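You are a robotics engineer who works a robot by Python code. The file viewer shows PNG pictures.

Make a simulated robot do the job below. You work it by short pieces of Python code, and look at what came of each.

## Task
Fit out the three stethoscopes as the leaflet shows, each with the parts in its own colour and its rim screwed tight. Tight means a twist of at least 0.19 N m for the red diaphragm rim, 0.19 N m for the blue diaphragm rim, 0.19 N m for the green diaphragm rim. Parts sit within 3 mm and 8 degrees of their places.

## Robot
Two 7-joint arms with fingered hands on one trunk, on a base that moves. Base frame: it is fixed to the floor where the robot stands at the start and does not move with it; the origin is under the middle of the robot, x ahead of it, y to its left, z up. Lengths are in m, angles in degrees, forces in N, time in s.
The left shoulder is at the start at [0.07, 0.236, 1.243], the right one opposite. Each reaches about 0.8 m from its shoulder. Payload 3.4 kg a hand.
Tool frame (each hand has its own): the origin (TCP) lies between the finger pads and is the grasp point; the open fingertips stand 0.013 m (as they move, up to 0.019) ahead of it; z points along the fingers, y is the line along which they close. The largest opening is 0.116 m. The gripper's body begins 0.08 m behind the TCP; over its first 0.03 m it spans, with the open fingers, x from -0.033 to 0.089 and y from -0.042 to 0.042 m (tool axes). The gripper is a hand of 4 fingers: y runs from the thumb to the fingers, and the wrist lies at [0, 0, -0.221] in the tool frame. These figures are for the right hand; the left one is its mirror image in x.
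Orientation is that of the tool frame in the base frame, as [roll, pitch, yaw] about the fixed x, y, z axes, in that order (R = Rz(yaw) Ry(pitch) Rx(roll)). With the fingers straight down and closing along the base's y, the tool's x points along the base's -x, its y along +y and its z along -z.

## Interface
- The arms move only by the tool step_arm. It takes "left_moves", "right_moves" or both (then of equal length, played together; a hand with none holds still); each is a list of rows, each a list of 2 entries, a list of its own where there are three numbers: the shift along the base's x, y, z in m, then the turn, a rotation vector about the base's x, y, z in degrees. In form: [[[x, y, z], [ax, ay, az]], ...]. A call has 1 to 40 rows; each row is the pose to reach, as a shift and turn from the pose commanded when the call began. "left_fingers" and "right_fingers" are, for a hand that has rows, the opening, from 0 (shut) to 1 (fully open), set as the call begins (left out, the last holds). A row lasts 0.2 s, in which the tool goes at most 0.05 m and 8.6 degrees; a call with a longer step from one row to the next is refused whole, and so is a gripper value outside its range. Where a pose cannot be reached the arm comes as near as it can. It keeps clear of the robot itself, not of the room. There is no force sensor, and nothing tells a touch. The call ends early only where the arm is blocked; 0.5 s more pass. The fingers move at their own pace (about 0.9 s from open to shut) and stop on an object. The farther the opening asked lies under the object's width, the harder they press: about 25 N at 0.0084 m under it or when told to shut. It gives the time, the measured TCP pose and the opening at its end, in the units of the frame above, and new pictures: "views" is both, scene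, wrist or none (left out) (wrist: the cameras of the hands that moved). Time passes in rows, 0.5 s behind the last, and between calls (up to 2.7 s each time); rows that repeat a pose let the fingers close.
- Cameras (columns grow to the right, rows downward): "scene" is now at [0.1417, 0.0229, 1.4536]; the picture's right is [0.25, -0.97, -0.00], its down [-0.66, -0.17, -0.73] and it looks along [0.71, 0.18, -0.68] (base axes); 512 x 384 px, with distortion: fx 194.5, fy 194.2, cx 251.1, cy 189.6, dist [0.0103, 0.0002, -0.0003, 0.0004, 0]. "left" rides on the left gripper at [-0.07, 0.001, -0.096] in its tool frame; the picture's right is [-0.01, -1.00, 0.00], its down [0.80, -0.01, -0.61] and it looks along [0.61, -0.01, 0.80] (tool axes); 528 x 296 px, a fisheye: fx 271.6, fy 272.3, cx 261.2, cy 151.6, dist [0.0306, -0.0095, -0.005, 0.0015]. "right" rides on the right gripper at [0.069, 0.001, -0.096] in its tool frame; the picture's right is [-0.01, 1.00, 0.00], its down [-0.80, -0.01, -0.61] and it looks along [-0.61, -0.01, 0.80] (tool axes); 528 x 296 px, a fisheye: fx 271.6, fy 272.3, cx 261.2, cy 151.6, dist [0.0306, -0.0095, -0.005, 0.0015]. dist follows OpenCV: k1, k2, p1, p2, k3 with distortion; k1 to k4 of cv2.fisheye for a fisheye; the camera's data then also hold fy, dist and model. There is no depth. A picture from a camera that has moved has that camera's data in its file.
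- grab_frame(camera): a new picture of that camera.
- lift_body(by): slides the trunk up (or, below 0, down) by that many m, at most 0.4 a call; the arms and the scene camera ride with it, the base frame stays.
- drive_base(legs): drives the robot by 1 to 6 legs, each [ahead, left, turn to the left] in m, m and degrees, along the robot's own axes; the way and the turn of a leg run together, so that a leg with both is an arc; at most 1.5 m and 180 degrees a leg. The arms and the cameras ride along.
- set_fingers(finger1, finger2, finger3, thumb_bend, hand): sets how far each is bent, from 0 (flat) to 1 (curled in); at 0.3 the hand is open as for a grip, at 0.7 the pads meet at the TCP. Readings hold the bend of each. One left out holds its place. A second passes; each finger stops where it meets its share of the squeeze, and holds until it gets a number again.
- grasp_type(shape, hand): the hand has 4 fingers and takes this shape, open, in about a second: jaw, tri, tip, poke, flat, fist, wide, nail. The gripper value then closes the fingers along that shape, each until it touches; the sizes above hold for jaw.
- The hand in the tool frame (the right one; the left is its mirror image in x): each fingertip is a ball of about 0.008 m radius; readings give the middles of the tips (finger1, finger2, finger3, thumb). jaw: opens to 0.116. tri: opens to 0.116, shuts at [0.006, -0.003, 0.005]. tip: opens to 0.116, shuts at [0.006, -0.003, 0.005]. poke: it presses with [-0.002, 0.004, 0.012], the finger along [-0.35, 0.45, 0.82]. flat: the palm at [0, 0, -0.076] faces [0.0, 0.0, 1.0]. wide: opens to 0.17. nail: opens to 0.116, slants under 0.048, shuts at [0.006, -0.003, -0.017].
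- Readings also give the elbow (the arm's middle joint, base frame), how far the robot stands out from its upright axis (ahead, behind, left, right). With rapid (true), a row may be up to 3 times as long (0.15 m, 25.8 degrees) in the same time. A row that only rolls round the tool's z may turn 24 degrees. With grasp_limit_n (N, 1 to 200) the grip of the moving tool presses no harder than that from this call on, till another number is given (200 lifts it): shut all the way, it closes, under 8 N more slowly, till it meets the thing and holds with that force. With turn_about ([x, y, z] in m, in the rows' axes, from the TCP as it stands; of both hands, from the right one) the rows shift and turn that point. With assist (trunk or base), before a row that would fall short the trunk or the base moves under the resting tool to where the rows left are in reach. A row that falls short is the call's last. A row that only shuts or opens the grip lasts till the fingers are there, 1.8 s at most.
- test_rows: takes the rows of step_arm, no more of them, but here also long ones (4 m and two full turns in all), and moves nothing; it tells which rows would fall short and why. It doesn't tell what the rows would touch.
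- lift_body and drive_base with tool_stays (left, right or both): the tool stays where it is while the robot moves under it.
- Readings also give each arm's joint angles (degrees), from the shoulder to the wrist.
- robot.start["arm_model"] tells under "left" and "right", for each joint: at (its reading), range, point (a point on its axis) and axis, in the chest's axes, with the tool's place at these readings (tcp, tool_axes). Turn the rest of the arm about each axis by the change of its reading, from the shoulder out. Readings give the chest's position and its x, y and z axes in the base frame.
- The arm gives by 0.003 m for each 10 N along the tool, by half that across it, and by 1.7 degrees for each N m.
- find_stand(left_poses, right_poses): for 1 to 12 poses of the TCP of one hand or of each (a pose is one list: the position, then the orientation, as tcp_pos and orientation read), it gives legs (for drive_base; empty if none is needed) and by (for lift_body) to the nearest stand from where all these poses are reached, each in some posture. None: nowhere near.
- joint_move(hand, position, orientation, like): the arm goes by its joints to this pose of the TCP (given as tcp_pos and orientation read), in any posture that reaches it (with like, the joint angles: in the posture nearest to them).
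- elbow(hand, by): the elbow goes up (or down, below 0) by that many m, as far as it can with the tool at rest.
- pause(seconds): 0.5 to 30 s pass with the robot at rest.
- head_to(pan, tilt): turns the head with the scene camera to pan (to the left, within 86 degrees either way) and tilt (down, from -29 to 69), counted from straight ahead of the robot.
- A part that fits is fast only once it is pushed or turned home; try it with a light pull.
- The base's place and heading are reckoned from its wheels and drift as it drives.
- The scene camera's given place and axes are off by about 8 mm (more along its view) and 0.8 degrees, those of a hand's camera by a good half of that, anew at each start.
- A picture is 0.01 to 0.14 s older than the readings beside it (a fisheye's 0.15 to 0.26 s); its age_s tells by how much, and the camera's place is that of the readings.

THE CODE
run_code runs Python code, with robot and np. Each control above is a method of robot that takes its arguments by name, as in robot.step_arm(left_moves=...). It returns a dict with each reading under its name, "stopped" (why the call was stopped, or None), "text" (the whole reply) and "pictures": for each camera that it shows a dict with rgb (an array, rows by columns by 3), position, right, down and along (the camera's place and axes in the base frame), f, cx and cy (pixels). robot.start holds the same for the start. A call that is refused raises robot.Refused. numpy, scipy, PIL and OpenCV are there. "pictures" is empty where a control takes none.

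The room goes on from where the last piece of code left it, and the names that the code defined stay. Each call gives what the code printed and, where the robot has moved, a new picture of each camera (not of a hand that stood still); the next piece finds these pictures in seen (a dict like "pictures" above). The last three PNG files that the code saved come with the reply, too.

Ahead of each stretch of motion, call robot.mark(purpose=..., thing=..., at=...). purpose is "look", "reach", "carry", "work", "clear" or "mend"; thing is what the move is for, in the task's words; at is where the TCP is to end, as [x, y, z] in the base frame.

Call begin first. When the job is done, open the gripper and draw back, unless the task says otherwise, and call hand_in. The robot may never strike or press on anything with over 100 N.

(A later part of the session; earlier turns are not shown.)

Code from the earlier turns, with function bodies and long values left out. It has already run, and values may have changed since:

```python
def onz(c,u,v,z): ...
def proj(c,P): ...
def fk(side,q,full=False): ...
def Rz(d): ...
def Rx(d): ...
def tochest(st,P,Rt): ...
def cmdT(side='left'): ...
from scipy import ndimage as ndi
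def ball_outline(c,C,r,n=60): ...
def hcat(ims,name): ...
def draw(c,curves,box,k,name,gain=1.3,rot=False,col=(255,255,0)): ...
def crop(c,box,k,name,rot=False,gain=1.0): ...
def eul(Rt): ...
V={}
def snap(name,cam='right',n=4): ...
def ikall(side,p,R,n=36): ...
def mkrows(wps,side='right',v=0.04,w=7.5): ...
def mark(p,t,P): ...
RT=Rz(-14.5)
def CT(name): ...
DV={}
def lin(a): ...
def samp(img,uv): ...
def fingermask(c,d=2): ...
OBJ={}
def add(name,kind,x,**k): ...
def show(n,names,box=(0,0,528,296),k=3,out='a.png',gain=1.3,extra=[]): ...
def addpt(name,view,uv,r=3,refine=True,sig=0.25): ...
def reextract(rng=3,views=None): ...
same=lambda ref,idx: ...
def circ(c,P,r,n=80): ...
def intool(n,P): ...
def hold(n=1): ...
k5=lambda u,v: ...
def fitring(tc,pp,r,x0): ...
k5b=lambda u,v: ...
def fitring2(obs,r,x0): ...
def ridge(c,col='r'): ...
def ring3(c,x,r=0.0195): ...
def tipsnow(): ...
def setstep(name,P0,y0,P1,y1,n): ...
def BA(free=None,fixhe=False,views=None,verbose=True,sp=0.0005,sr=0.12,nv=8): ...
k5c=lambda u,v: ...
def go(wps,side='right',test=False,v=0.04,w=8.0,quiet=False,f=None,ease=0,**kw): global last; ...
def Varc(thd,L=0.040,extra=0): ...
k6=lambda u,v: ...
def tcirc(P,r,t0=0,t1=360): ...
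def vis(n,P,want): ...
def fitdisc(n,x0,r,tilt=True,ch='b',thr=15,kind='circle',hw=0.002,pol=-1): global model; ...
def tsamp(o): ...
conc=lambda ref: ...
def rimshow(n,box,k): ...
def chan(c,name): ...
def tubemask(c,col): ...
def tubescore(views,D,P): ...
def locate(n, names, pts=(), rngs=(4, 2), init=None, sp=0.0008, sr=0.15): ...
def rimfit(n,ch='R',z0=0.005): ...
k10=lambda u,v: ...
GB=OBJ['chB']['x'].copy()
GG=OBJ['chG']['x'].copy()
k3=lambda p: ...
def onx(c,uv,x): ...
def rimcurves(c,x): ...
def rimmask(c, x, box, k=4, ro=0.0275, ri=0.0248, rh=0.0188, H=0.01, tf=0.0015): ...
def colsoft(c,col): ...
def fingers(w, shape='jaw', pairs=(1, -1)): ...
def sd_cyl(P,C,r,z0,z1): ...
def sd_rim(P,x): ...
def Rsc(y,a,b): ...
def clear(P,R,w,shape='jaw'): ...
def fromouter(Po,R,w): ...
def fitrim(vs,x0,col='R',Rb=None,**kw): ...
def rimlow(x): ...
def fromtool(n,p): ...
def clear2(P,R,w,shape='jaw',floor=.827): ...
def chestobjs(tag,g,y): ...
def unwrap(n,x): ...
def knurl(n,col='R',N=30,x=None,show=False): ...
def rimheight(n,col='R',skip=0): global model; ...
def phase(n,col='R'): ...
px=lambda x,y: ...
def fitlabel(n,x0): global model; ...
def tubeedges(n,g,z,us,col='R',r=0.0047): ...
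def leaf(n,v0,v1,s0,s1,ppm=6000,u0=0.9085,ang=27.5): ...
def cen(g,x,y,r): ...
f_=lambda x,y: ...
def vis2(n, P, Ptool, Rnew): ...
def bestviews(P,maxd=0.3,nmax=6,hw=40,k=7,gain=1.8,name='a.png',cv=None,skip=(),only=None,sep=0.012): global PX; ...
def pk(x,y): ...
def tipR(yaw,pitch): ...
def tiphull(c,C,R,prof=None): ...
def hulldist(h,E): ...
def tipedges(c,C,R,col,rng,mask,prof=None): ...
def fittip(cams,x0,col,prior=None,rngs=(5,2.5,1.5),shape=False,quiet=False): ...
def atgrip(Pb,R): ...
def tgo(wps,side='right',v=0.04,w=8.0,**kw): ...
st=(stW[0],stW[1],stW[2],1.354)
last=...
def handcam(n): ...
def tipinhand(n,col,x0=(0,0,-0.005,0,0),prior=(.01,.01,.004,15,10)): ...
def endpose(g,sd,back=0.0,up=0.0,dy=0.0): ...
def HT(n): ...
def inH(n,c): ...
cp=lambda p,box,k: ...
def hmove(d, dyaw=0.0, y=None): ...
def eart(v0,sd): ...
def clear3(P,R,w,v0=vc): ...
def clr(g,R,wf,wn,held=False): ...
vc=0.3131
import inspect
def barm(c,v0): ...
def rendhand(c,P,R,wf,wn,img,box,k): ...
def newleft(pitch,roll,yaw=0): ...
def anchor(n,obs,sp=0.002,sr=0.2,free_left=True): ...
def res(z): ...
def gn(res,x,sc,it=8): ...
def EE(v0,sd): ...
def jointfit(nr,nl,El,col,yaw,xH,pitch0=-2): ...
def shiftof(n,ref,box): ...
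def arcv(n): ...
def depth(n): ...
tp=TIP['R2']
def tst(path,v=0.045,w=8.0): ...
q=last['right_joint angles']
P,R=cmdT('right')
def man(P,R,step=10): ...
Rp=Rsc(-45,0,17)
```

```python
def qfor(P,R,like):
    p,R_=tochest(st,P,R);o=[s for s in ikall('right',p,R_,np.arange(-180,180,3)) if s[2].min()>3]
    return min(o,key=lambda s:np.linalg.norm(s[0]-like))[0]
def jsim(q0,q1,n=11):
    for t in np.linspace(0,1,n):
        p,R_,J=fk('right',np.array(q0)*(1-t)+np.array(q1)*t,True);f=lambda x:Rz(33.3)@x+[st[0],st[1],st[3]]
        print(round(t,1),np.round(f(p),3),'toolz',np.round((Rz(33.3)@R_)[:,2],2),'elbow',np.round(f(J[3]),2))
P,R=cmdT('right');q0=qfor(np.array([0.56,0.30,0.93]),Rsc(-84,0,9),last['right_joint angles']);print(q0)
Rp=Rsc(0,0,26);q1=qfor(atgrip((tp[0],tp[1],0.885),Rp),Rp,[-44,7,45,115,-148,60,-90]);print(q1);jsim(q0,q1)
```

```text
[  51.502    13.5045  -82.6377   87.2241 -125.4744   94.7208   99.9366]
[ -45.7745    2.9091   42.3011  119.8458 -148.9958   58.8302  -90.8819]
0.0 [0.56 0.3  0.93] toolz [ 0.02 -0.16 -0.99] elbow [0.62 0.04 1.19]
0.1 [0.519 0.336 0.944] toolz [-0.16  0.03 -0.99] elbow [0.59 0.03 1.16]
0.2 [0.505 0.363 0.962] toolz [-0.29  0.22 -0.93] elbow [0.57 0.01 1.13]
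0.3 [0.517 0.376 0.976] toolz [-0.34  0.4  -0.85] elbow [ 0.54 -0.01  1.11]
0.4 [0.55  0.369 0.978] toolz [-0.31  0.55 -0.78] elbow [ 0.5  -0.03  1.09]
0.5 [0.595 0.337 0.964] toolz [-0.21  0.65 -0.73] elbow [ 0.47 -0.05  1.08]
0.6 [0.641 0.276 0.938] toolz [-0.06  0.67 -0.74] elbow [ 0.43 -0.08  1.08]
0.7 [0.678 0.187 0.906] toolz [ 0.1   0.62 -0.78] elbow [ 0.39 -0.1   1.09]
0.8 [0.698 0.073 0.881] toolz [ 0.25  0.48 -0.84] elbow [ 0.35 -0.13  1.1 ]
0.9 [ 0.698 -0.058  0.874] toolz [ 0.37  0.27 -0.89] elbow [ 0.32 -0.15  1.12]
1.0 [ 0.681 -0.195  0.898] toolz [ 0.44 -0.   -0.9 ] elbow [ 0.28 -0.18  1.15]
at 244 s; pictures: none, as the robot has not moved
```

```python
def lean(R,a): return Rx(a)@R   # a>0: fingers point toward +v, wrist toward -v
TL=26
P,R=cmdT('right');Rp=Rsc(tp[3],0,TL);Ph=atgrip((tp[0],tp[1],0.858),Rp)
def mk(a,um):
    return [(P+[0,-0.004,0.003],R),(P+[0.004,-0.008,0.03],R),(np.array([0.59,0.26,0.93]),lean(Rsc(-76,0,9),a*.35)),(np.array([um,0.12,0.935]),lean(Rsc(-52,0,9),a)),(np.array([um+.02,-0.03,0.93]),lean(Rsc(-25,0,14),a)),(np.array([um+.015,-0.14,0.91]),lean(Rsc(-8,0,21),a*.45)),(Ph+[0.002,0.008,0.015],lean(Rp,a*.08)),(Ph,Rp)]
for a in (10,20,30,40):
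    for um in (0.67,0.70):
        path=mk(a,um);probe=[(Ph,Rz(k)@Rp) for k in ()]+[(Ph,Rp@Rz(-k)) for k in (50,100)]
        print(a,um,tst(path),'| probe',tst(path+probe))
```

```text
10 0.67 (18, 'right hand would fall short: row 17, 18 (row 17: joint 3, 5 at its end (1 is at the shoulder); short by 0.018 m and 4.0 degrees; another posture of the arm reaches the la') | probe (32, 'right hand would fall short: row 17, 18, 19, 20, 21, 22, 23, 24, 25, 26, 27, 28, 29, 30, 31, 32 (row 17: joint 3, 5 at its end (1 is at the shoulder); short by 0.018 m an')
10 0.7 (18, 'right hand would fall short: row 17, 18 (row 17: joint 3, 5 at its end (1 is at the shoulder); short by 0.017 m and 3.0 degrees; another posture of the arm reaches the la') | probe (32, 'right hand would fall short: row 17, 18, 19, 20, 21, 22, 23, 24, 25, 26, 27, 28, 29, 30, 31, 32 (row 17: joint 3, 5 at its end (1 is at the shoulder); short by 0.017 m an')
20 0.67 (18, 'right hand would fall short: row 17, 18 (row 17: joint 3, 5 at its end (1 is at the shoulder); short by 0.015 m and 4.0 degrees; another posture of the arm reaches the la') | probe (32, 'right hand would fall short: row 17, 18, 19, 20, 21, 22, 23, 24, 25, 26, 27, 28, 29, 30, 31, 32 (row 17: joint 3, 5 at its end (1 is at the shoulder); short by 0.015 m an')
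20 0.7 (18, 'right hand would fall short: row 17, 18 (row 17: joint 3, 5 at its end (1 is at the shoulder); short by 0.011 m and 2.0 degrees; another posture of the arm reaches the la') | probe (32, 'right hand would fall short: row 17, 18, 19, 20, 21, 22, 23, 24, 25, 26, 27, 28, 29, 30, 31, 32 (row 17: joint 3, 5 at its end (1 is at the shoulder); short by 0.011 m an')
30 0.67 (19, 'right hand would fall short: row 18, 19 (row 18: joint 3, 5 at its end (1 is at the shoulder); short by 0.009 m and 3.0 degrees; another posture of the arm reaches the la') | probe (33, 'right hand would fall short: row 18, 19, 20, 21, 22, 23, 24, 25, 26, 27, 28, 29, 30, 31, 32, 33 (row 18: joint 3, 5 at its end (1 is at the shoulder); short by 0.009 m an')
30 0.7 (19, 'right hand would fall short: row 18, 19 (row 18: joint 3, 5 at its end (1 is at the shoulder); short by 0.011 m and 3.0 degrees; another posture of the arm reaches the la') | probe (33, 'right hand would fall short: row 18, 19, 20, 21, 22, 23, 24, 25, 26, 27, 28, 29, 30, 31, 32, 33 (row 18: joint 3, 5 at its end (1 is at the shoulder); short by 0.011 m an')
40 0.67 (22, 'every row is in reach') | probe (36, 'right hand would fall short: row 33, 34, 35, 36 (row 33: joint 1, 7 at its end (1 is at the shoulder); short by 0.001 m and 3.0 degrees; another posture of the arm reache')
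40 0.7 (22, 'every row is in reach') | probe (36, 'right hand would fall short: row 33, 34, 35, 36 (row 33: joint 1, 7 at its end (1 is at the shoulder); short by 0.001 m and 3.0 degrees; another posture of the arm reache')
at 244 s; pictures: scene
```

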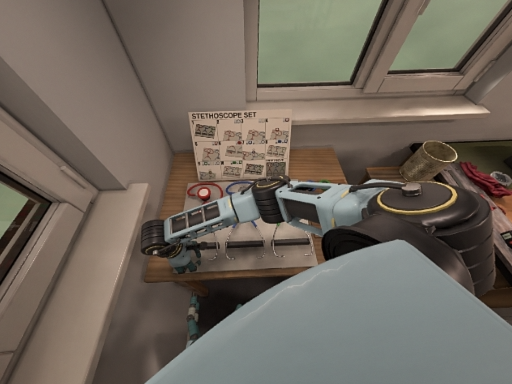

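```python
crop(CT('r83'),(100,0,430,230),4,'a.png',gain=1.4);print(OBJ['tagG'],OBJ['tagB'])
Rp=Rsc(0,0,26);Pp=atgrip((tp[0],tp[1],0.8385),Rp)
c=CT('r83');S=fingers(0.0185);X=Pp+S[:,:3]@Rp.T
draw(c,[ball_outline(c,p,r) for p,r in zip(X,S[:,3]) if p[2]<0.852],(100,0,430,230),4,'b.png',gain=1.4)
```

```text
{'kind': 'rect', 'x': array([ 0.6793, -0.1595,  0.8407, -0.0007,  0.0123,  0.0067]), 'ch': 'g', 'thr': 8} {'kind': 'rect', 'x': array([ 0.6842, -0.2854,  0.8407,  0.8785,  0.0123,  0.0067]), 'ch': 'g', 'thr': 8, 'prior': <function <lambda>.<locals>.<lambda> at 0x7f25dbba5a80>}
at 244 s; pictures: a.png, b.png
```

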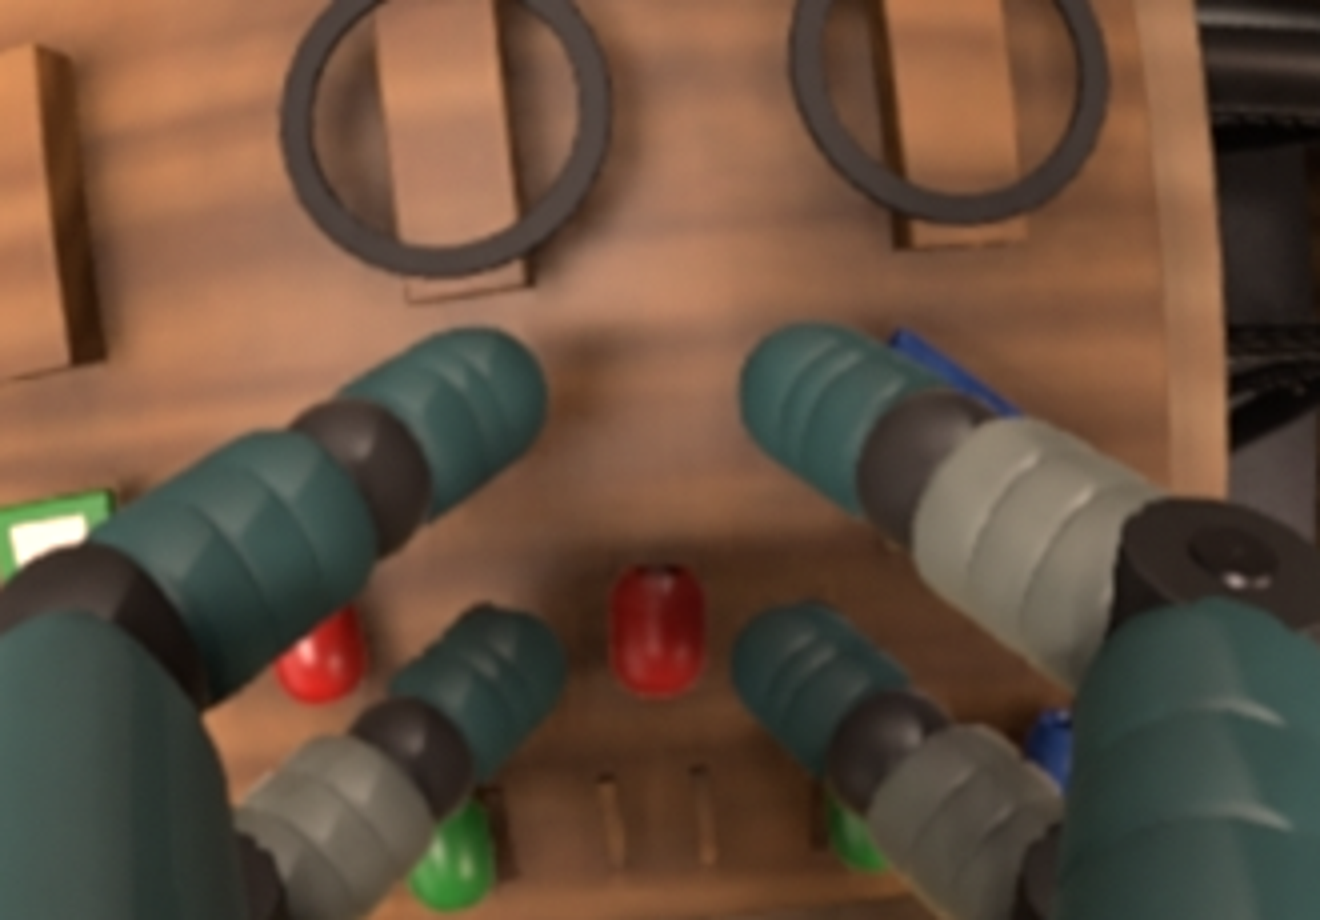

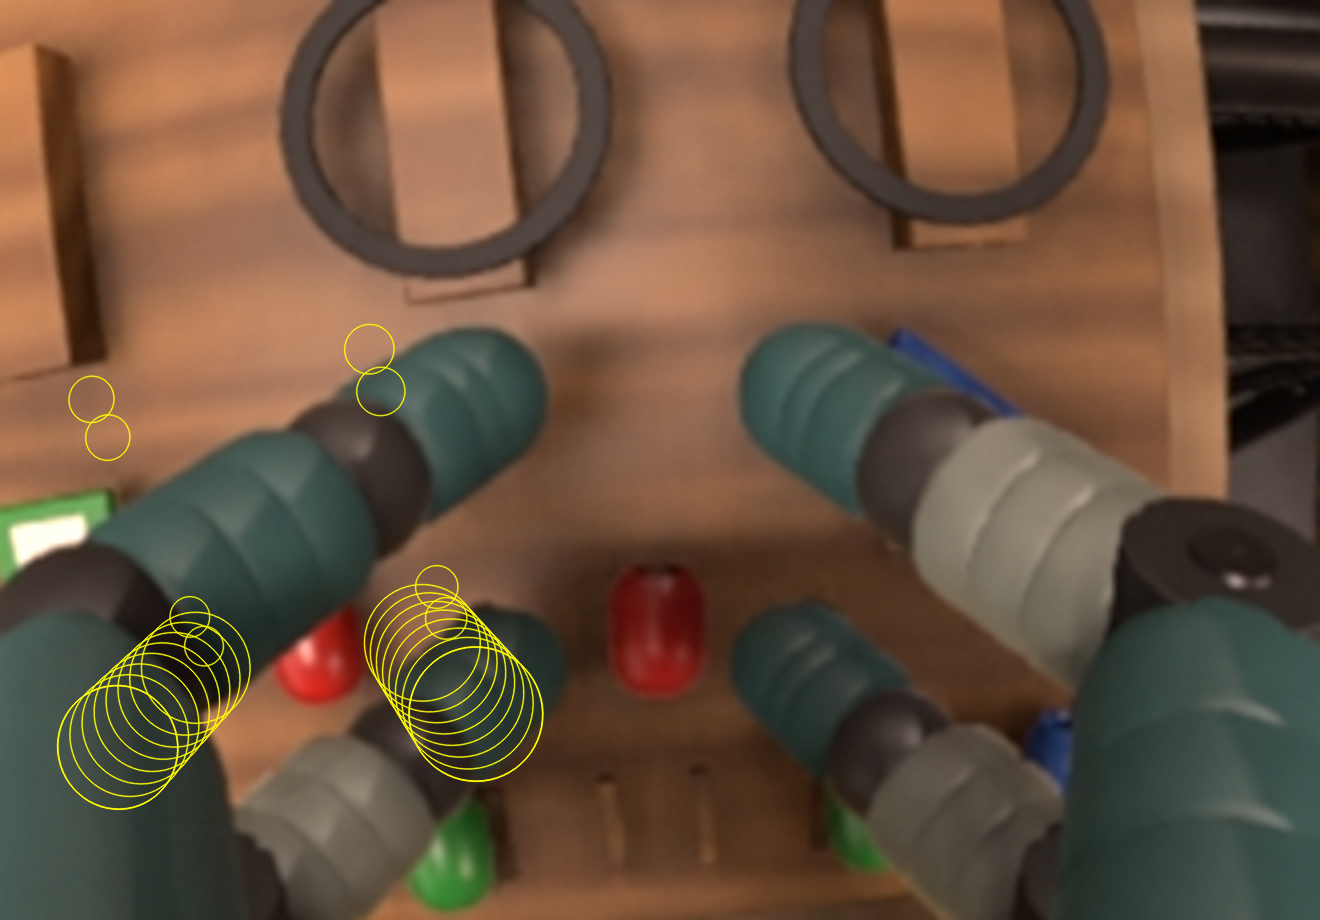

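```python
TL=26;P,R=cmdT('right');Rp=Rsc(tp[3],0,TL);Ph=atgrip((tp[0]-0.001,tp[1]-0.0006,0.855),Rp)
mark('reach','red ear tip',Ph+[0,0,-0.0165])
tgo(mk(40,0.68),v=0.045,f=0.0165/0.116,grasp_limit_n=10,ease=2)
snap('r114',n=4);snap('l44','left',n=4)
x=fittip([handcam('r114')],(0.001,0,-0.0215,0,0),'R',prior=(.01,.01,.0005,15,3));print(last['right_fingertips'])
draw(handcam('r114'),[tiphull(handcam('r114'),x[:3],tipR(*x[3:5]))],(130,40,400,230),5,'a.png',gain=1.6);crop(CT('l44'),(70,25,220,85),9,'b.png',gain=1.6)
```

```text
t 250.6 stopped None tcpT [ 0.68   -0.1951  0.8674] err mm [-0.6  0.3 -0.3] rot err [ 0.18  0.2  -0.11] w 0.0171 q [-33.9, 100.5, -49.3, 114.8, -24.5, -35.0, -119.1] elb [ 0.5927 -0.2618  1.3648] chest [0.2314 0.108  1.3523]
tip [  0.6   0.6 -21.8] [-1.46  0.36  1.    1.  ] [48] med 0.46
[[0.0188, 0.0162, 0.0052], [-0.0191, 0.016, 0.0047], [-0.0184, -0.016, 0.0035], [0.0188, -0.016, 0.0051]]
at 251 s; pictures: scene, right, a.png, b.png
```

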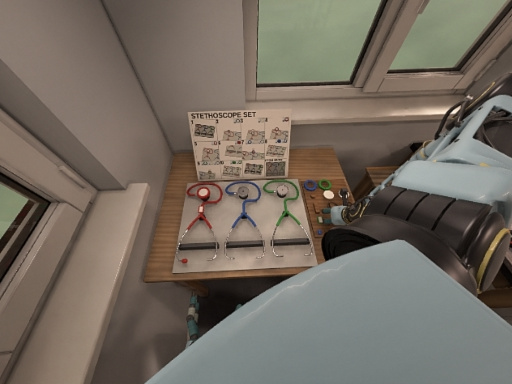

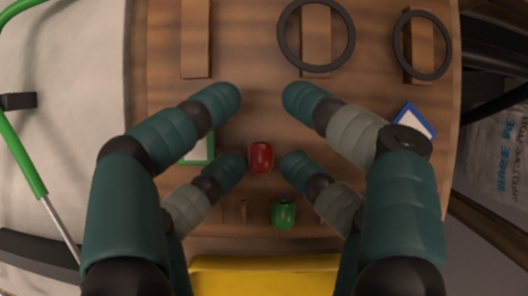

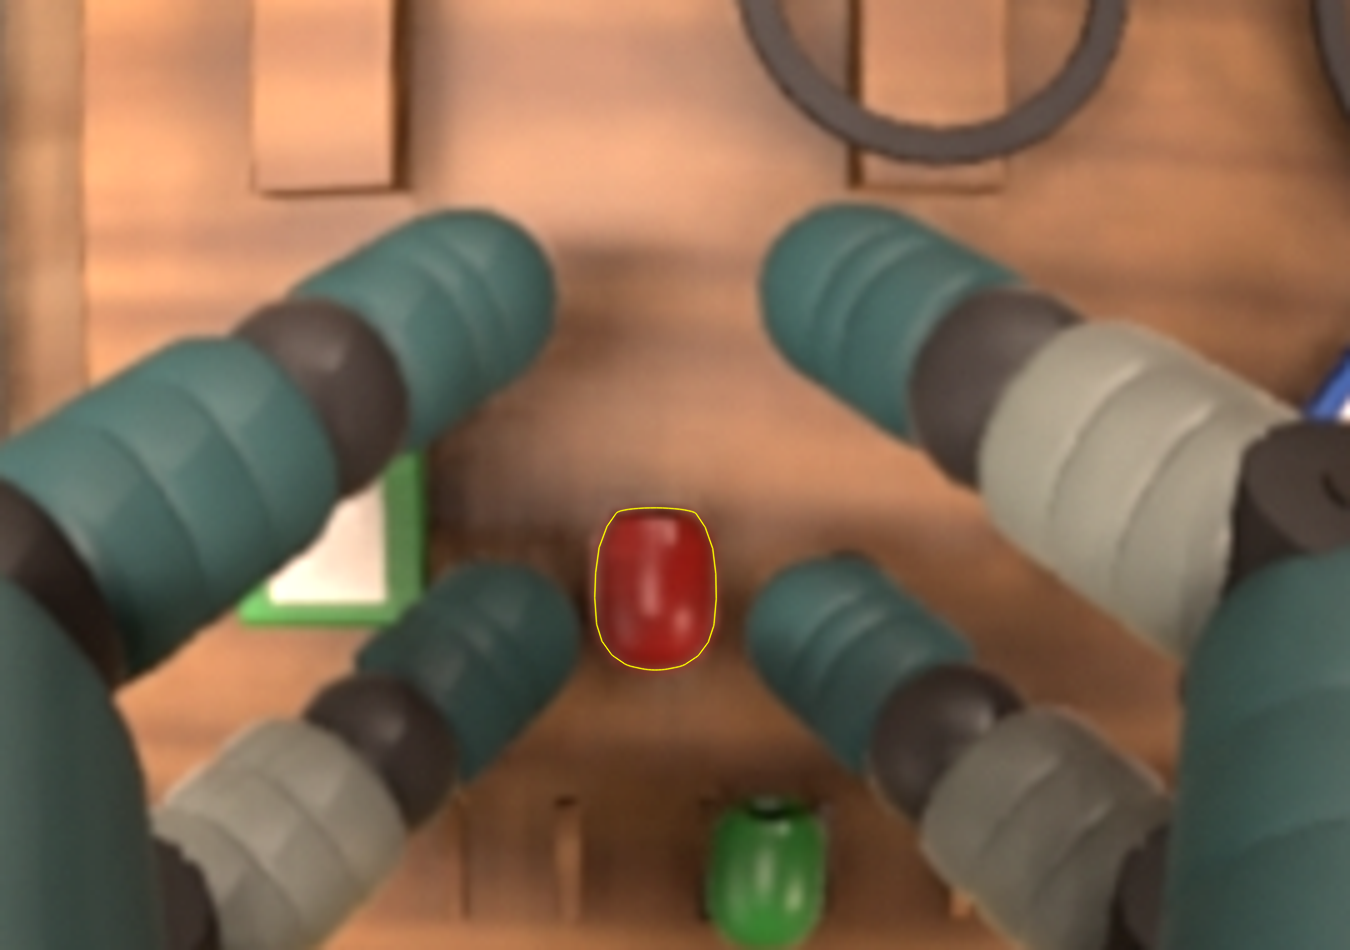

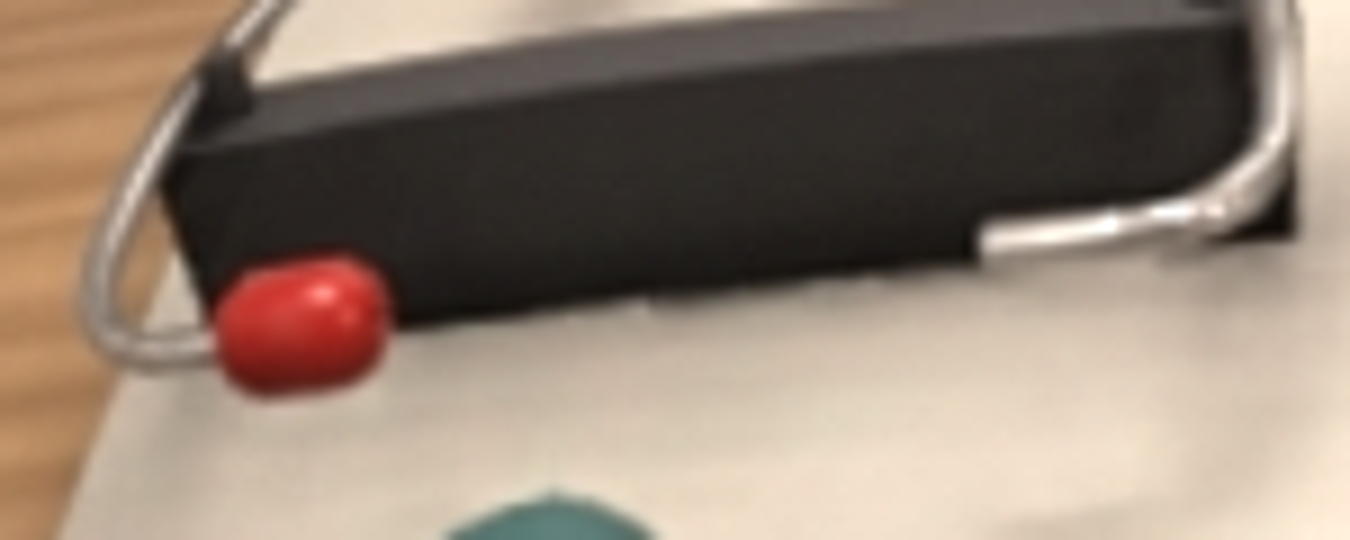

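```python
P,R=cmdT('right')
tgo([(P+[0,0,-0.0172],R)],ease=2)
snap('r115',n=3)
x=fittip([handcam('r115')],(0.001,0,-0.005,0,0),'R',prior=(.01,.01,.0005,15,3));print(last['right_fingertips'],HT('r115')[1])
draw(handcam('r115'),[tiphull(handcam('r115'),x[:3],tipR(*x[3:5]))],(170,100,350,230),6,'a.png',gain=1.6)
```

```text
t 251.4 stopped None tcpT [ 0.6801 -0.1948  0.8502] err mm [-0.5  0.6 -0.3] rot err [0.27 0.2  0.14] w 0.0171 q [-34.3, 95.8, -47.4, 111.3, -23.3, -34.0, -123.2] elb [ 0.5863 -0.2696  1.3478] chest [0.2313 0.1081 1.3523]
tip [ 1.   0.4 -5.3] [-3.29  0.95  1.    1.  ] [45] med 0.37
[[0.0188, 0.0162, 0.0052], [-0.0191, 0.016, 0.0047], [-0.0184, -0.016, 0.0035], [0.0188, -0.016, 0.0051]] [ 0.6672 -0.1963  0.8387]
at 251 s; pictures: scene, right, a.png
```

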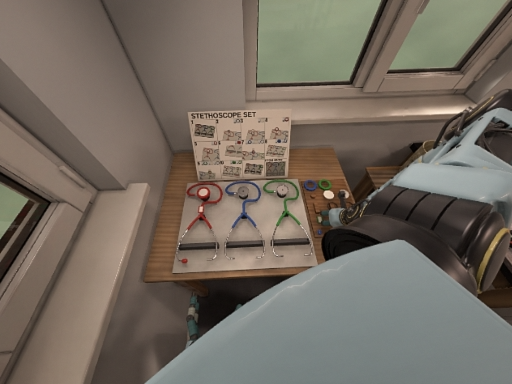

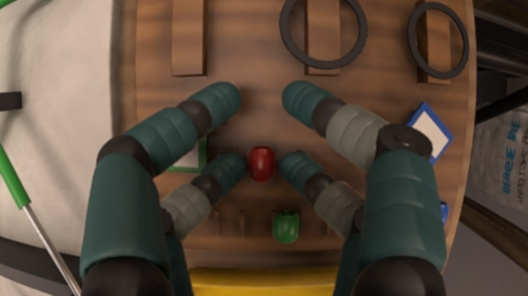

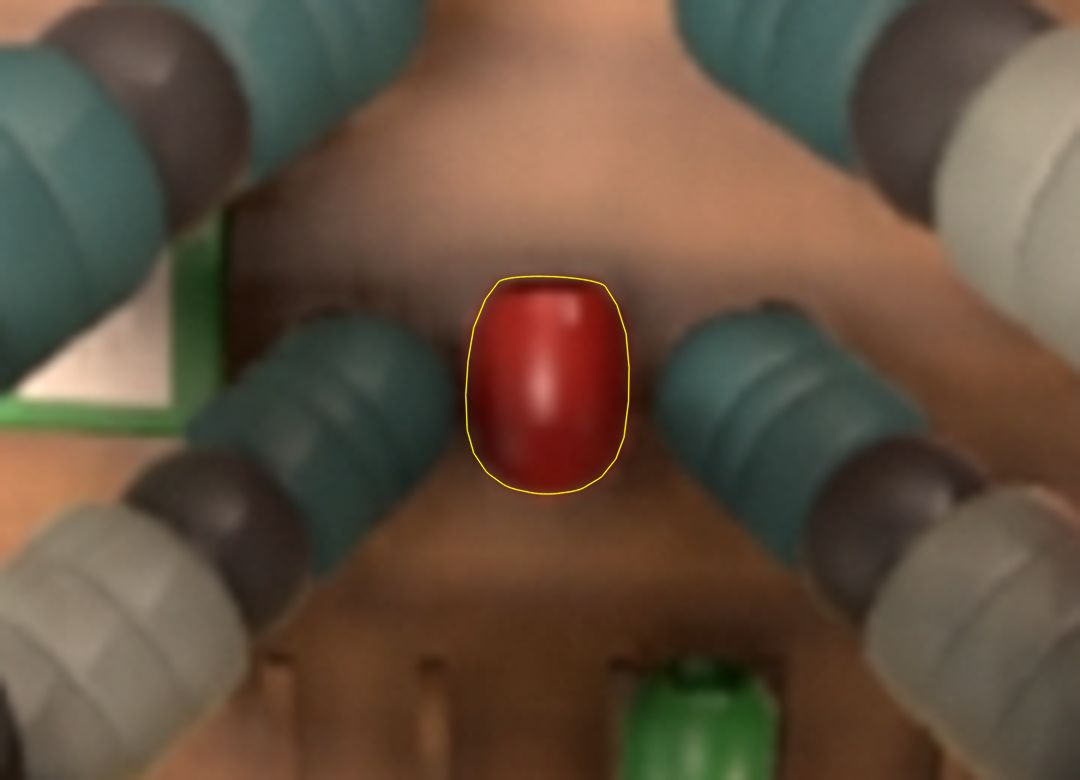

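```python
P,R=cmdT('right')
def carry(P,R,Pn,yn,a=0,um=0.68):
    y0=np.degrees(np.arctan2(*(R@Rsc(0,0,TL).T)[[1,0],0]));Rn=Rsc(yn,0,TL)
    def Ri(t,l): return lean(Rsc(y0+(yn-y0)*t,0,TL),a*l)
    return [(P+[0,0,0.025],R),(np.array([um+.005,-0.15,0.915]),Ri(.08,.3)),(np.array([um+.01,-0.03,0.925]),Ri(.35,1)),(np.array([um-.01,0.12,0.925]),Ri(.68,1)),(Pn+[0.012,-0.03,0.015],Ri(.95,.2)),(Pn,Rn)]
Rn=Rsc(-87,0,TL);Pn=atgrip((0.592,0.298,0.8855),Rn)
for a in (0,15,30):
    print(a,tst(carry(P,R,Pn,-87,a)+[(Pn+[0,0,-0.014],Rn),(Pn+[-0.057,-0.005,-0.018],Rn),(Pn+[-0.057,-0.03,-0.018],Rn)]))
```

```text
0 (19, 'every row is in reach')
15 (20, 'every row is in reach')
30 (21, 'every row is in reach')
at 251 s; pictures: scene
```

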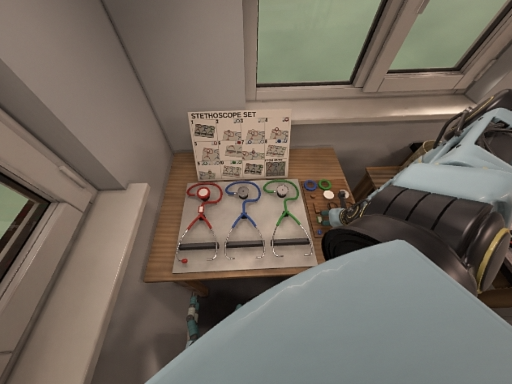

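```python
P,R=cmdT('right')
tgo([(P+[0,0,-0.0007],R)],f=0.006/0.116,grasp_limit_n=1)
print(last['right_fingertips'])
mark('carry','red ear tip',Pn)
tgo([(P+[0,0,0.004],R),(P+[0,-0.0005,0.012],R),(P+[0,-0.0005,0.02],R)])
snap('r116',n=2)
x=fittip([handcam('r116')],(0.001,0,-0.005,0,0),'R',prior=(.01,.01,.002,15,8));print(last['right_fingertips'],HT('r116')[1])
draw(handcam('r116'),[tiphull(handcam('r116'),x[:3],tipR(*x[3:5]))],(170,100,350,230),6,'a.png',gain=1.6)
```

```text
t 252.3 stopped None tcpT [ 0.6798 -0.1947  0.8502] err mm [-0.8  0.7  0.4] rot err [0.18 0.2  0.09] w 0.0111 q [-34.3, 95.8, -47.4, 111.4, -23.2, -34.1, -123.4] elb [ 0.5863 -0.2696  1.3478] chest [0.2313 0.108  1.3523]
[[0.0191, 0.0118, 0.0044], [-0.019, 0.0126, 0.0053], [-0.0193, -0.0139, 0.004], [0.0184, -0.0133, 0.0036]]
t 253.3 stopped None tcpT [ 0.6812 -0.1954  0.87  ] err mm [ 0.6  0.5 -0.5] rot err [ 0.18  0.1  -0.01] w 0.0113 q [-33.9, 101.1, -49.5, 115.2, -24.6, -35.1, -118.5] elb [ 0.5946 -0.2582  1.3698] chest [0.2314 0.1083 1.3523]
tip [ 0.2  0.4 -6.8] [1.32 2.85 1.   1.  ] [36] med 0.21
[[0.0191, 0.0118, 0.0044], [-0.019, 0.0126, 0.0053], [-0.0193, -0.0139, 0.004], [0.0184, -0.0133, 0.0036]] [ 0.6667 -0.1962  0.858 ]
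at 253 s; pictures: scene, right, a.png
```

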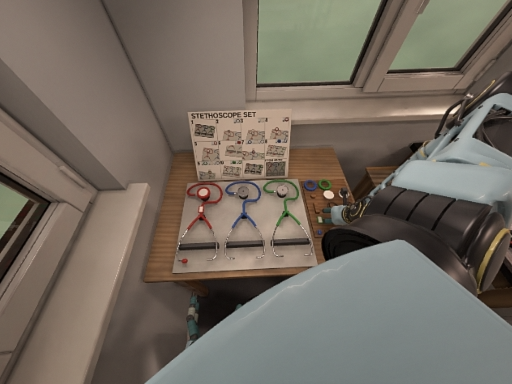

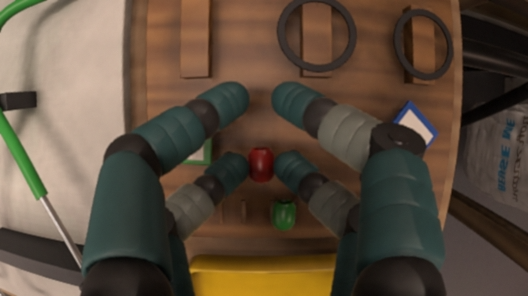

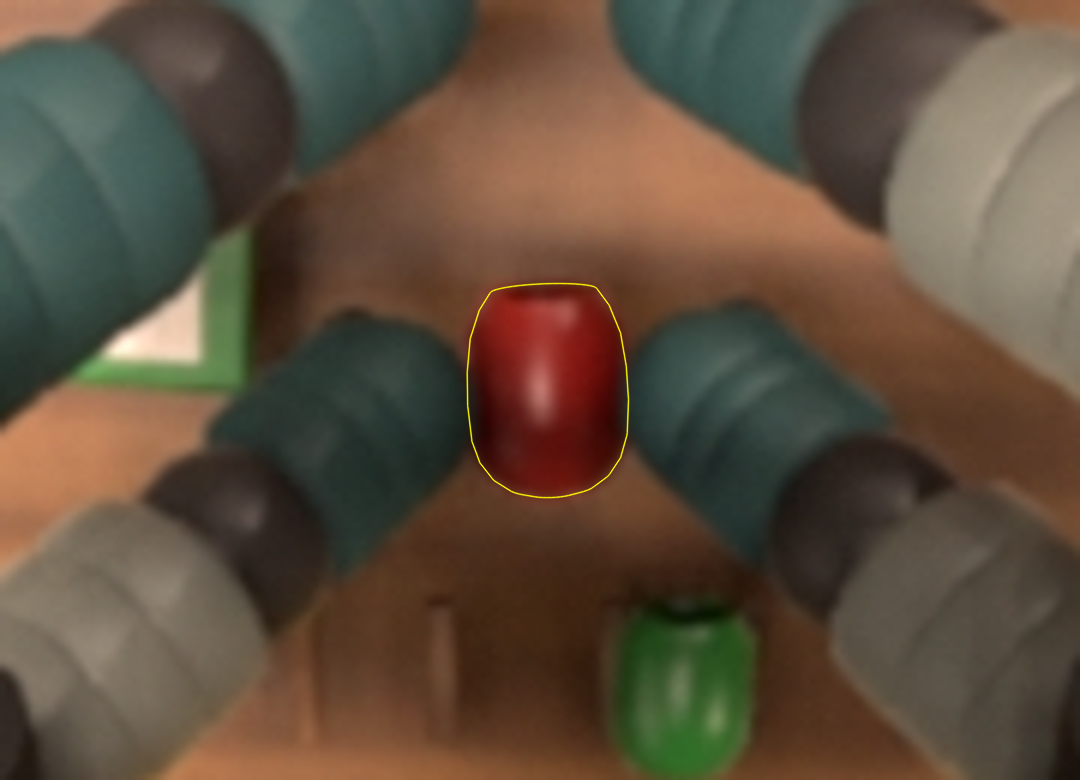

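```python
P,R=cmdT('right');Rn=Rsc(-89.8,0,TL);Pn=atgrip((0.592,0.298,0.8845),Rn)
tgo(carry(P,R,Pn,-89.8,0),v=0.04,ease=2)
snap('r117',n=3);snap('l45','left',n=4)
x=fittip([handcam('r117')],(0.001,0,-0.005,0,0),'R',prior=(.01,.01,.002,15,8));print(last['right_fingertips'],HT('r117')[1])
def baroff(n,xs=(-0.03,-0.022,-0.016,0.016,0.022)):
    # lateral place of the bar top's two edges in the hand frame
    c=handcam(n);RH,pH=HT(n);z=0.865-pH[2];img=V[n]['rgbf'].mean(2);m=fingermask(V[n],2);out=[]
    for x_ in xs:
        ys=np.linspace(-0.012,0.012,241);uv=proj(c,np.stack([x_+0*ys,ys,z+0*ys],1));p=samp(img,uv);g=ndi.gaussian_filter1d(p,5,order=1)
        g[m[np.round(uv[:,1]).astype(int),np.round(uv[:,0]).astype(int)]]=0
        out.append((x_,round(ys[np.argmin(g[:120])]*1e3,1),round(ys[120+np.argmax(g[120:])]*1e3,1)))
    print(out)
baroff('r117')
c=CT('r117');draw(c,barm(c,vc),(180,30,350,260),4,'a.png',gain=1.8)
```

```text
t 258.0 stopped None tcpT [0.5924 0.283  0.8963] err mm [-0.1 -0.4 -0.9] rot err [-0.2   0.18  0.11] w 0.008 q [39.0, -2.9, -61.0, 59.5, 29.9, -110.2, -95.9] elb [0.5497 0.0832 1.1521] chest [0.2318 0.1104 1.3524]
tip [ 3.8 -1.2 -5.3] [-1.95  0.31  1.    1.  ] [6] med 0.38
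[[0.0194, 0.0103, 0.005], [-0.0185, 0.0116, 0.0041], [-0.0188, -0.0111, 0.004], [0.0194, -0.0111, 0.004]] [0.5917 0.2973 0.884 ]
[(-0.03, np.float64(-7.9), np.float64(6.3)), (-0.022, np.float64(-7.9), np.float64(6.2)), (-0.016, np.float64(-8.0), np.float64(10.6)), (0.016, np.float64(-8.5), np.float64(5.9)), (0.022, np.float64(-8.5), np.float64(5.7))]
at 258 s; pictures: scene, right, a.png
```

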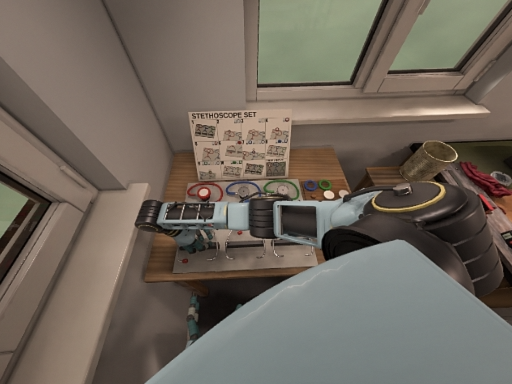

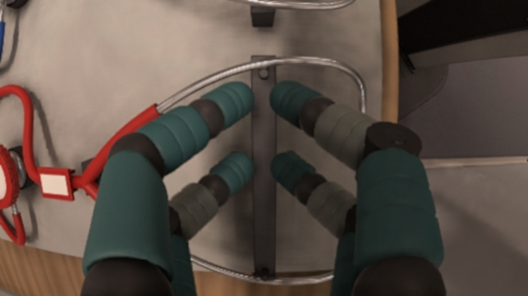

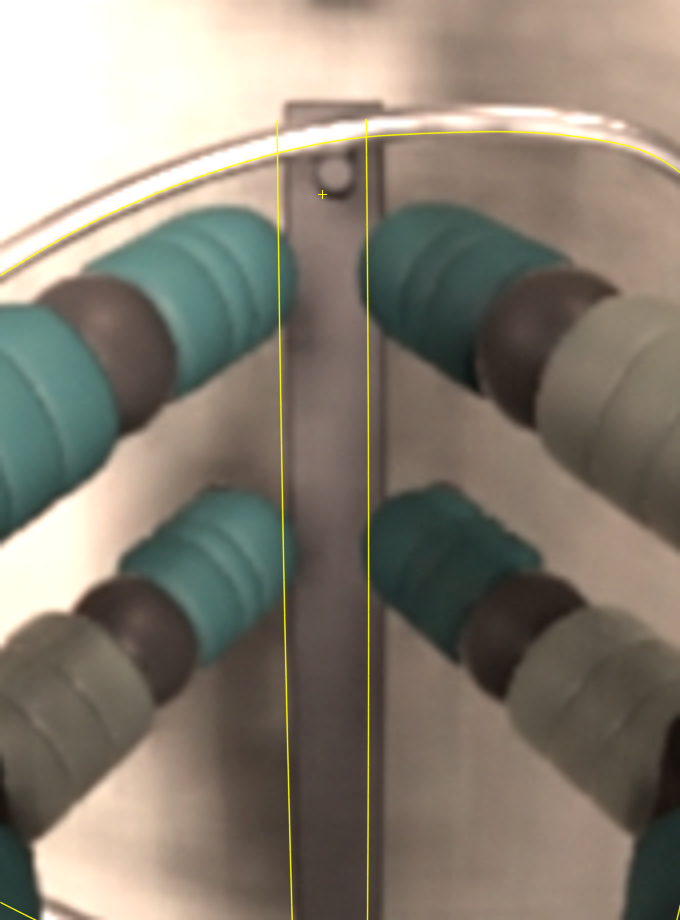

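```python
s=snap('s6','scene',n=8);crop(s,(165,175,345,285),8,'a.png',gain=1.3);crop(CT('l45'),(0,0,528,130),3,'b.png',gain=1.5);crop(CT('r117'),(0,0,528,150),3,'c.png',gain=1.4)
```

```text
at 258 s; pictures: a.png, b.png, c.png
```

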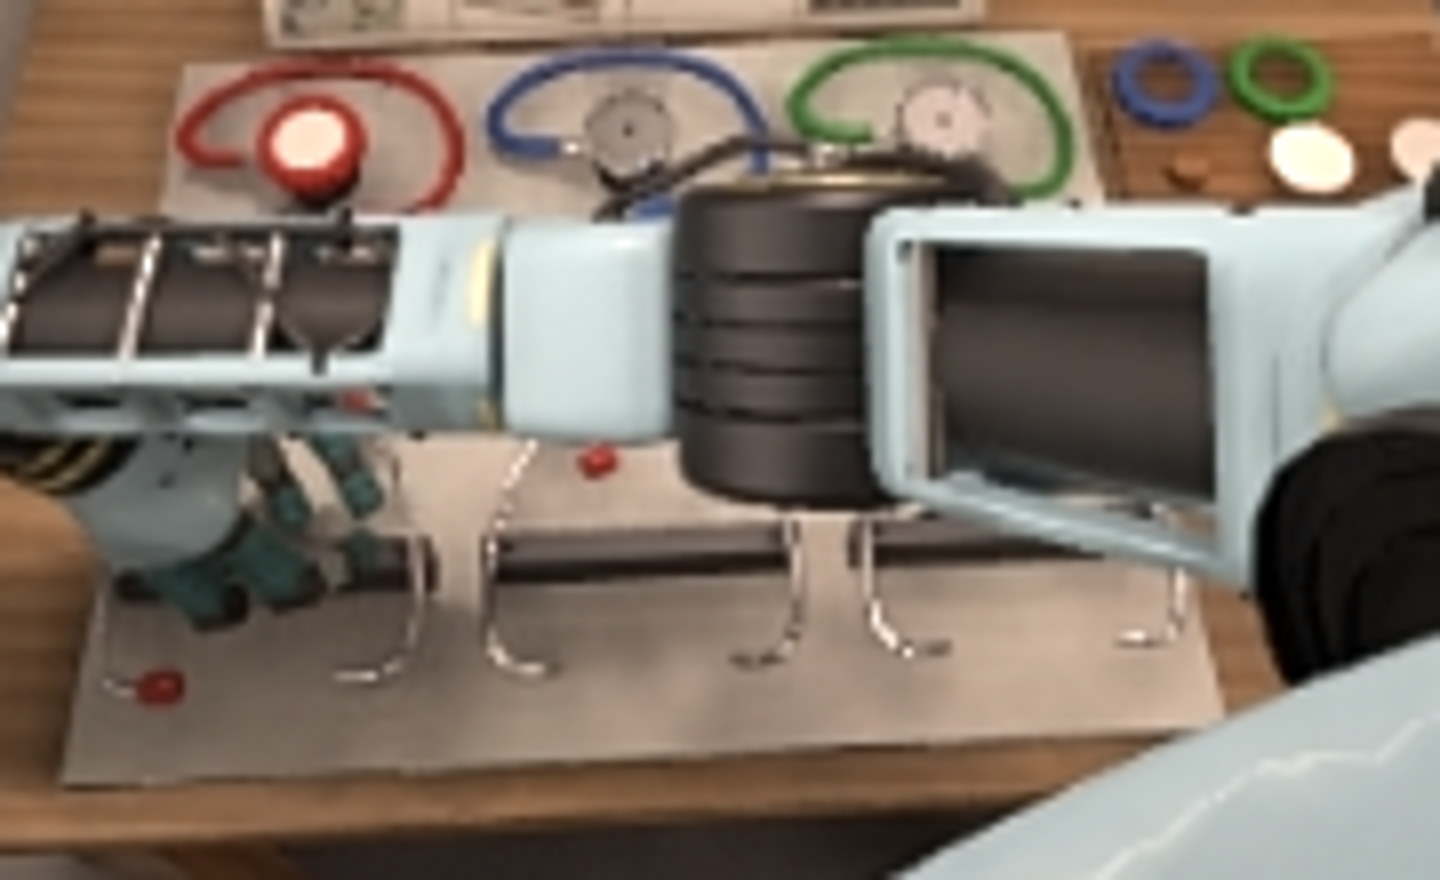

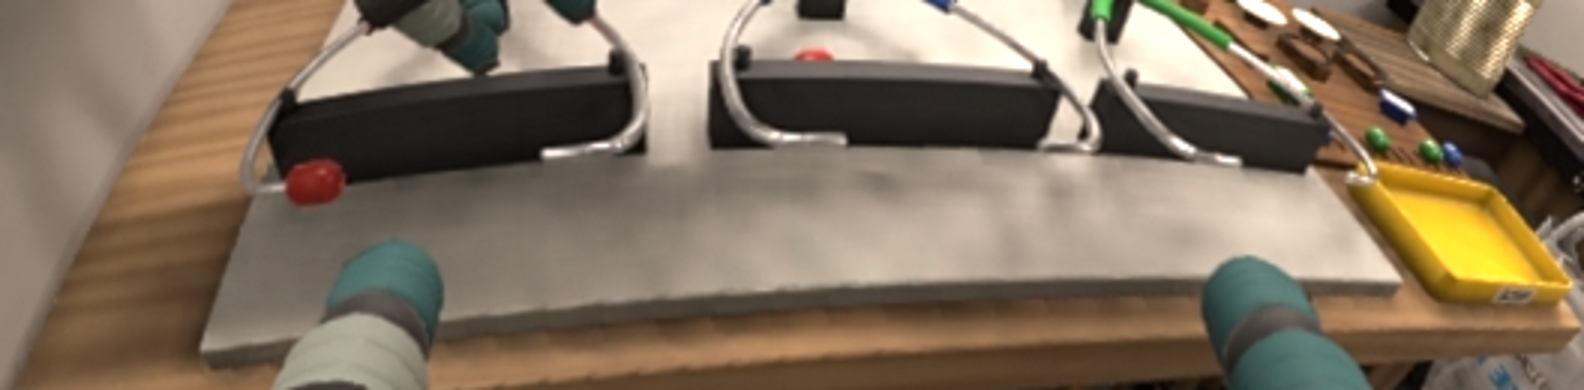

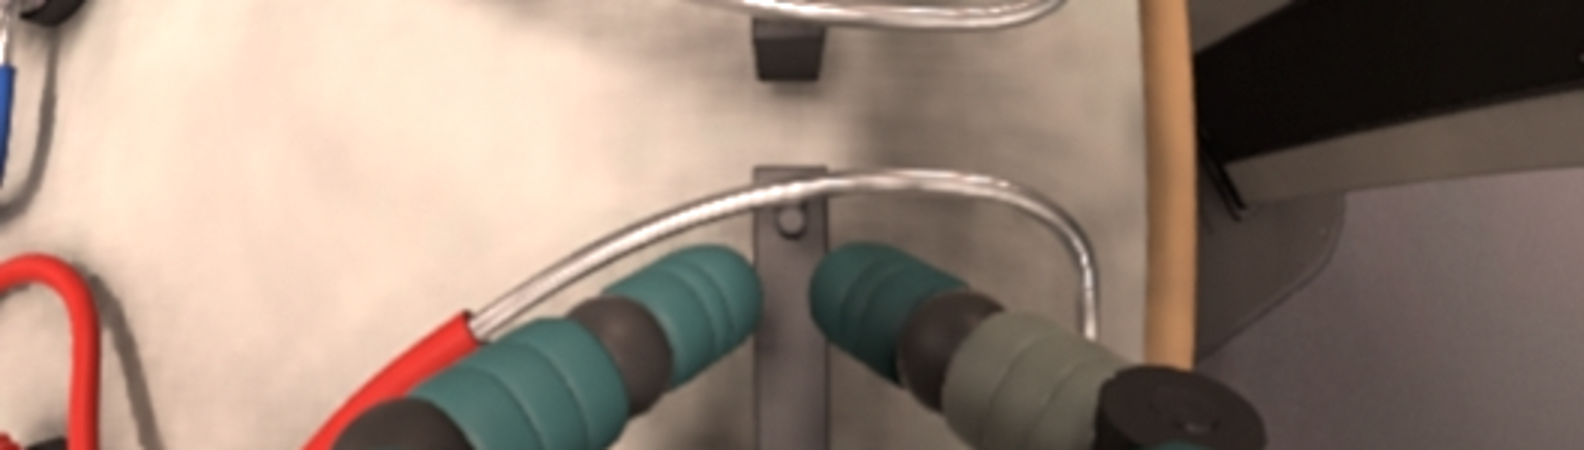

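```python
s=V['s6']
def sceneT(n):
    c=V[n];o=dict(c);o['position']=RT@np.array(c['position'])
    for k in ('right','down','along'):o[k]=RT@np.array(c[k])
    return o
cs=sceneT('s6');red=np.clip(s['rgbf'][...,0]-1.5*s['rgbf'][...,1],0,None)
def cen(img,x,y,r=5):
    w=img[y-r:y+r+1,x-r:x+r+1];yy,xx=np.mgrid[y-r:y+r+1,x-r:x+r+1];m=np.array([(w*xx).sum(),(w*yy).sum()])/w.sum();d=np.stack([xx-m[0],yy-m[1]]).reshape(2,-1);C=(d*w.ravel())@d.T/w.sum();return m,C
m1,C1=cen(red,240,233);m0,C0_=cen(red,185,261);print(m1,C1,m0,C0_)
print('fitted tip by scene',onz(cs,*m0,0.8672),'dropped',onz(cs,*m1,0.834))
for nm,uv,z,tru in (('chB',cp((628,128),(165,175),8),0.865,GB),('chG',cp((943,119),(165,175),8),0.865,GG),('bl',cp((553,668),(165,175),8),0.8672,(0.535,GB[1]+.036)),('br',cp((732,658),(165,175),8),0.8672,(0.535,GB[1]-.036))):print(nm,onz(cs,*uv,z),tru)
hcat([crop(s,(230,223,250,243),24,None,gain=1.3),crop(s,(175,251,195,271),24,None,gain=1.3),crop(CT('l45'),(258,8,288,28),24,None,gain=1.3)],'a.png')
DV['l45']=DV['l33'].copy();print(np.round(shiftof('l45','l33',(290,22,460,75)),2),onz(CT('l45'),271,16.5,0.8405))
```

```text
[239.4884 232.2486] [[ 1.046  -0.1328]
 [-0.1328  0.6696]] [184.629  260.5519] [[ 1.9884 -0.1268]
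 [-0.1268  0.9938]]
fitted tip by scene [0.5406 0.3501 0.8672] dropped [0.6471 0.1651 0.834 ]
chB [0.8211 0.1464 0.865 ] [0.8143 0.1443 0.8649]
chG [ 0.8193 -0.0215  0.865 ] [ 0.8139 -0.0237  0.865 ]
bl [0.541  0.1845 0.8672] (0.535, np.float64(0.1803188860208568))
br [0.5417 0.1081 0.8672] (0.535, np.float64(0.10831888602085679))
[-0.72 -0.38] [0.6491 0.1654 0.8405]
at 258 s; pictures: a.png
```

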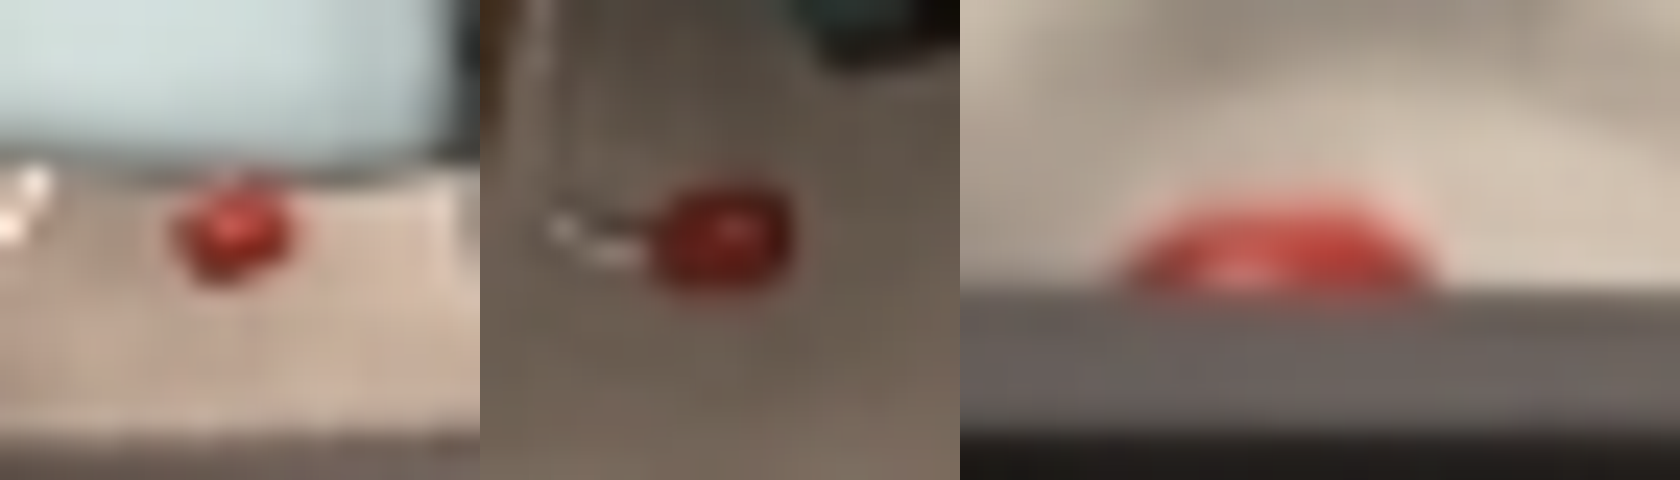

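```python
P,R=cmdT('right');Rn=Rsc(-74,0,12);Pn=atgrip((0.640,0.166,0.888),Rn)
mark('mend','red ear tip',Pn+[0,0,-0.05])
tgo([(P+[0.004,-0.012,0.012],Rsc(-88,0,24)),(Pn+[-0.008,0.035,0.008],Rsc(-78,0,15)),(Pn,Rn)],f=0.019/0.116,grasp_limit_n=10,ease=2)
snap('r118',n=4);crop(CT('r118'),(60,0,470,250),4,'a.png',gain=1.4)
```

```text
t 260.6 stopped None tcpT [0.6439 0.15   0.896 ] err mm [-1.4  0.4 -0.8] rot err [-0.12  0.07 -0.02] w 0.0199 q [24.6, 35.9, -56.0, 103.4, 35.8, -99.5, -110.8] elb [ 0.592  -0.1055  1.1471] chest [0.2307 0.1082 1.3528]
at 261 s; pictures: scene, right, a.png
```

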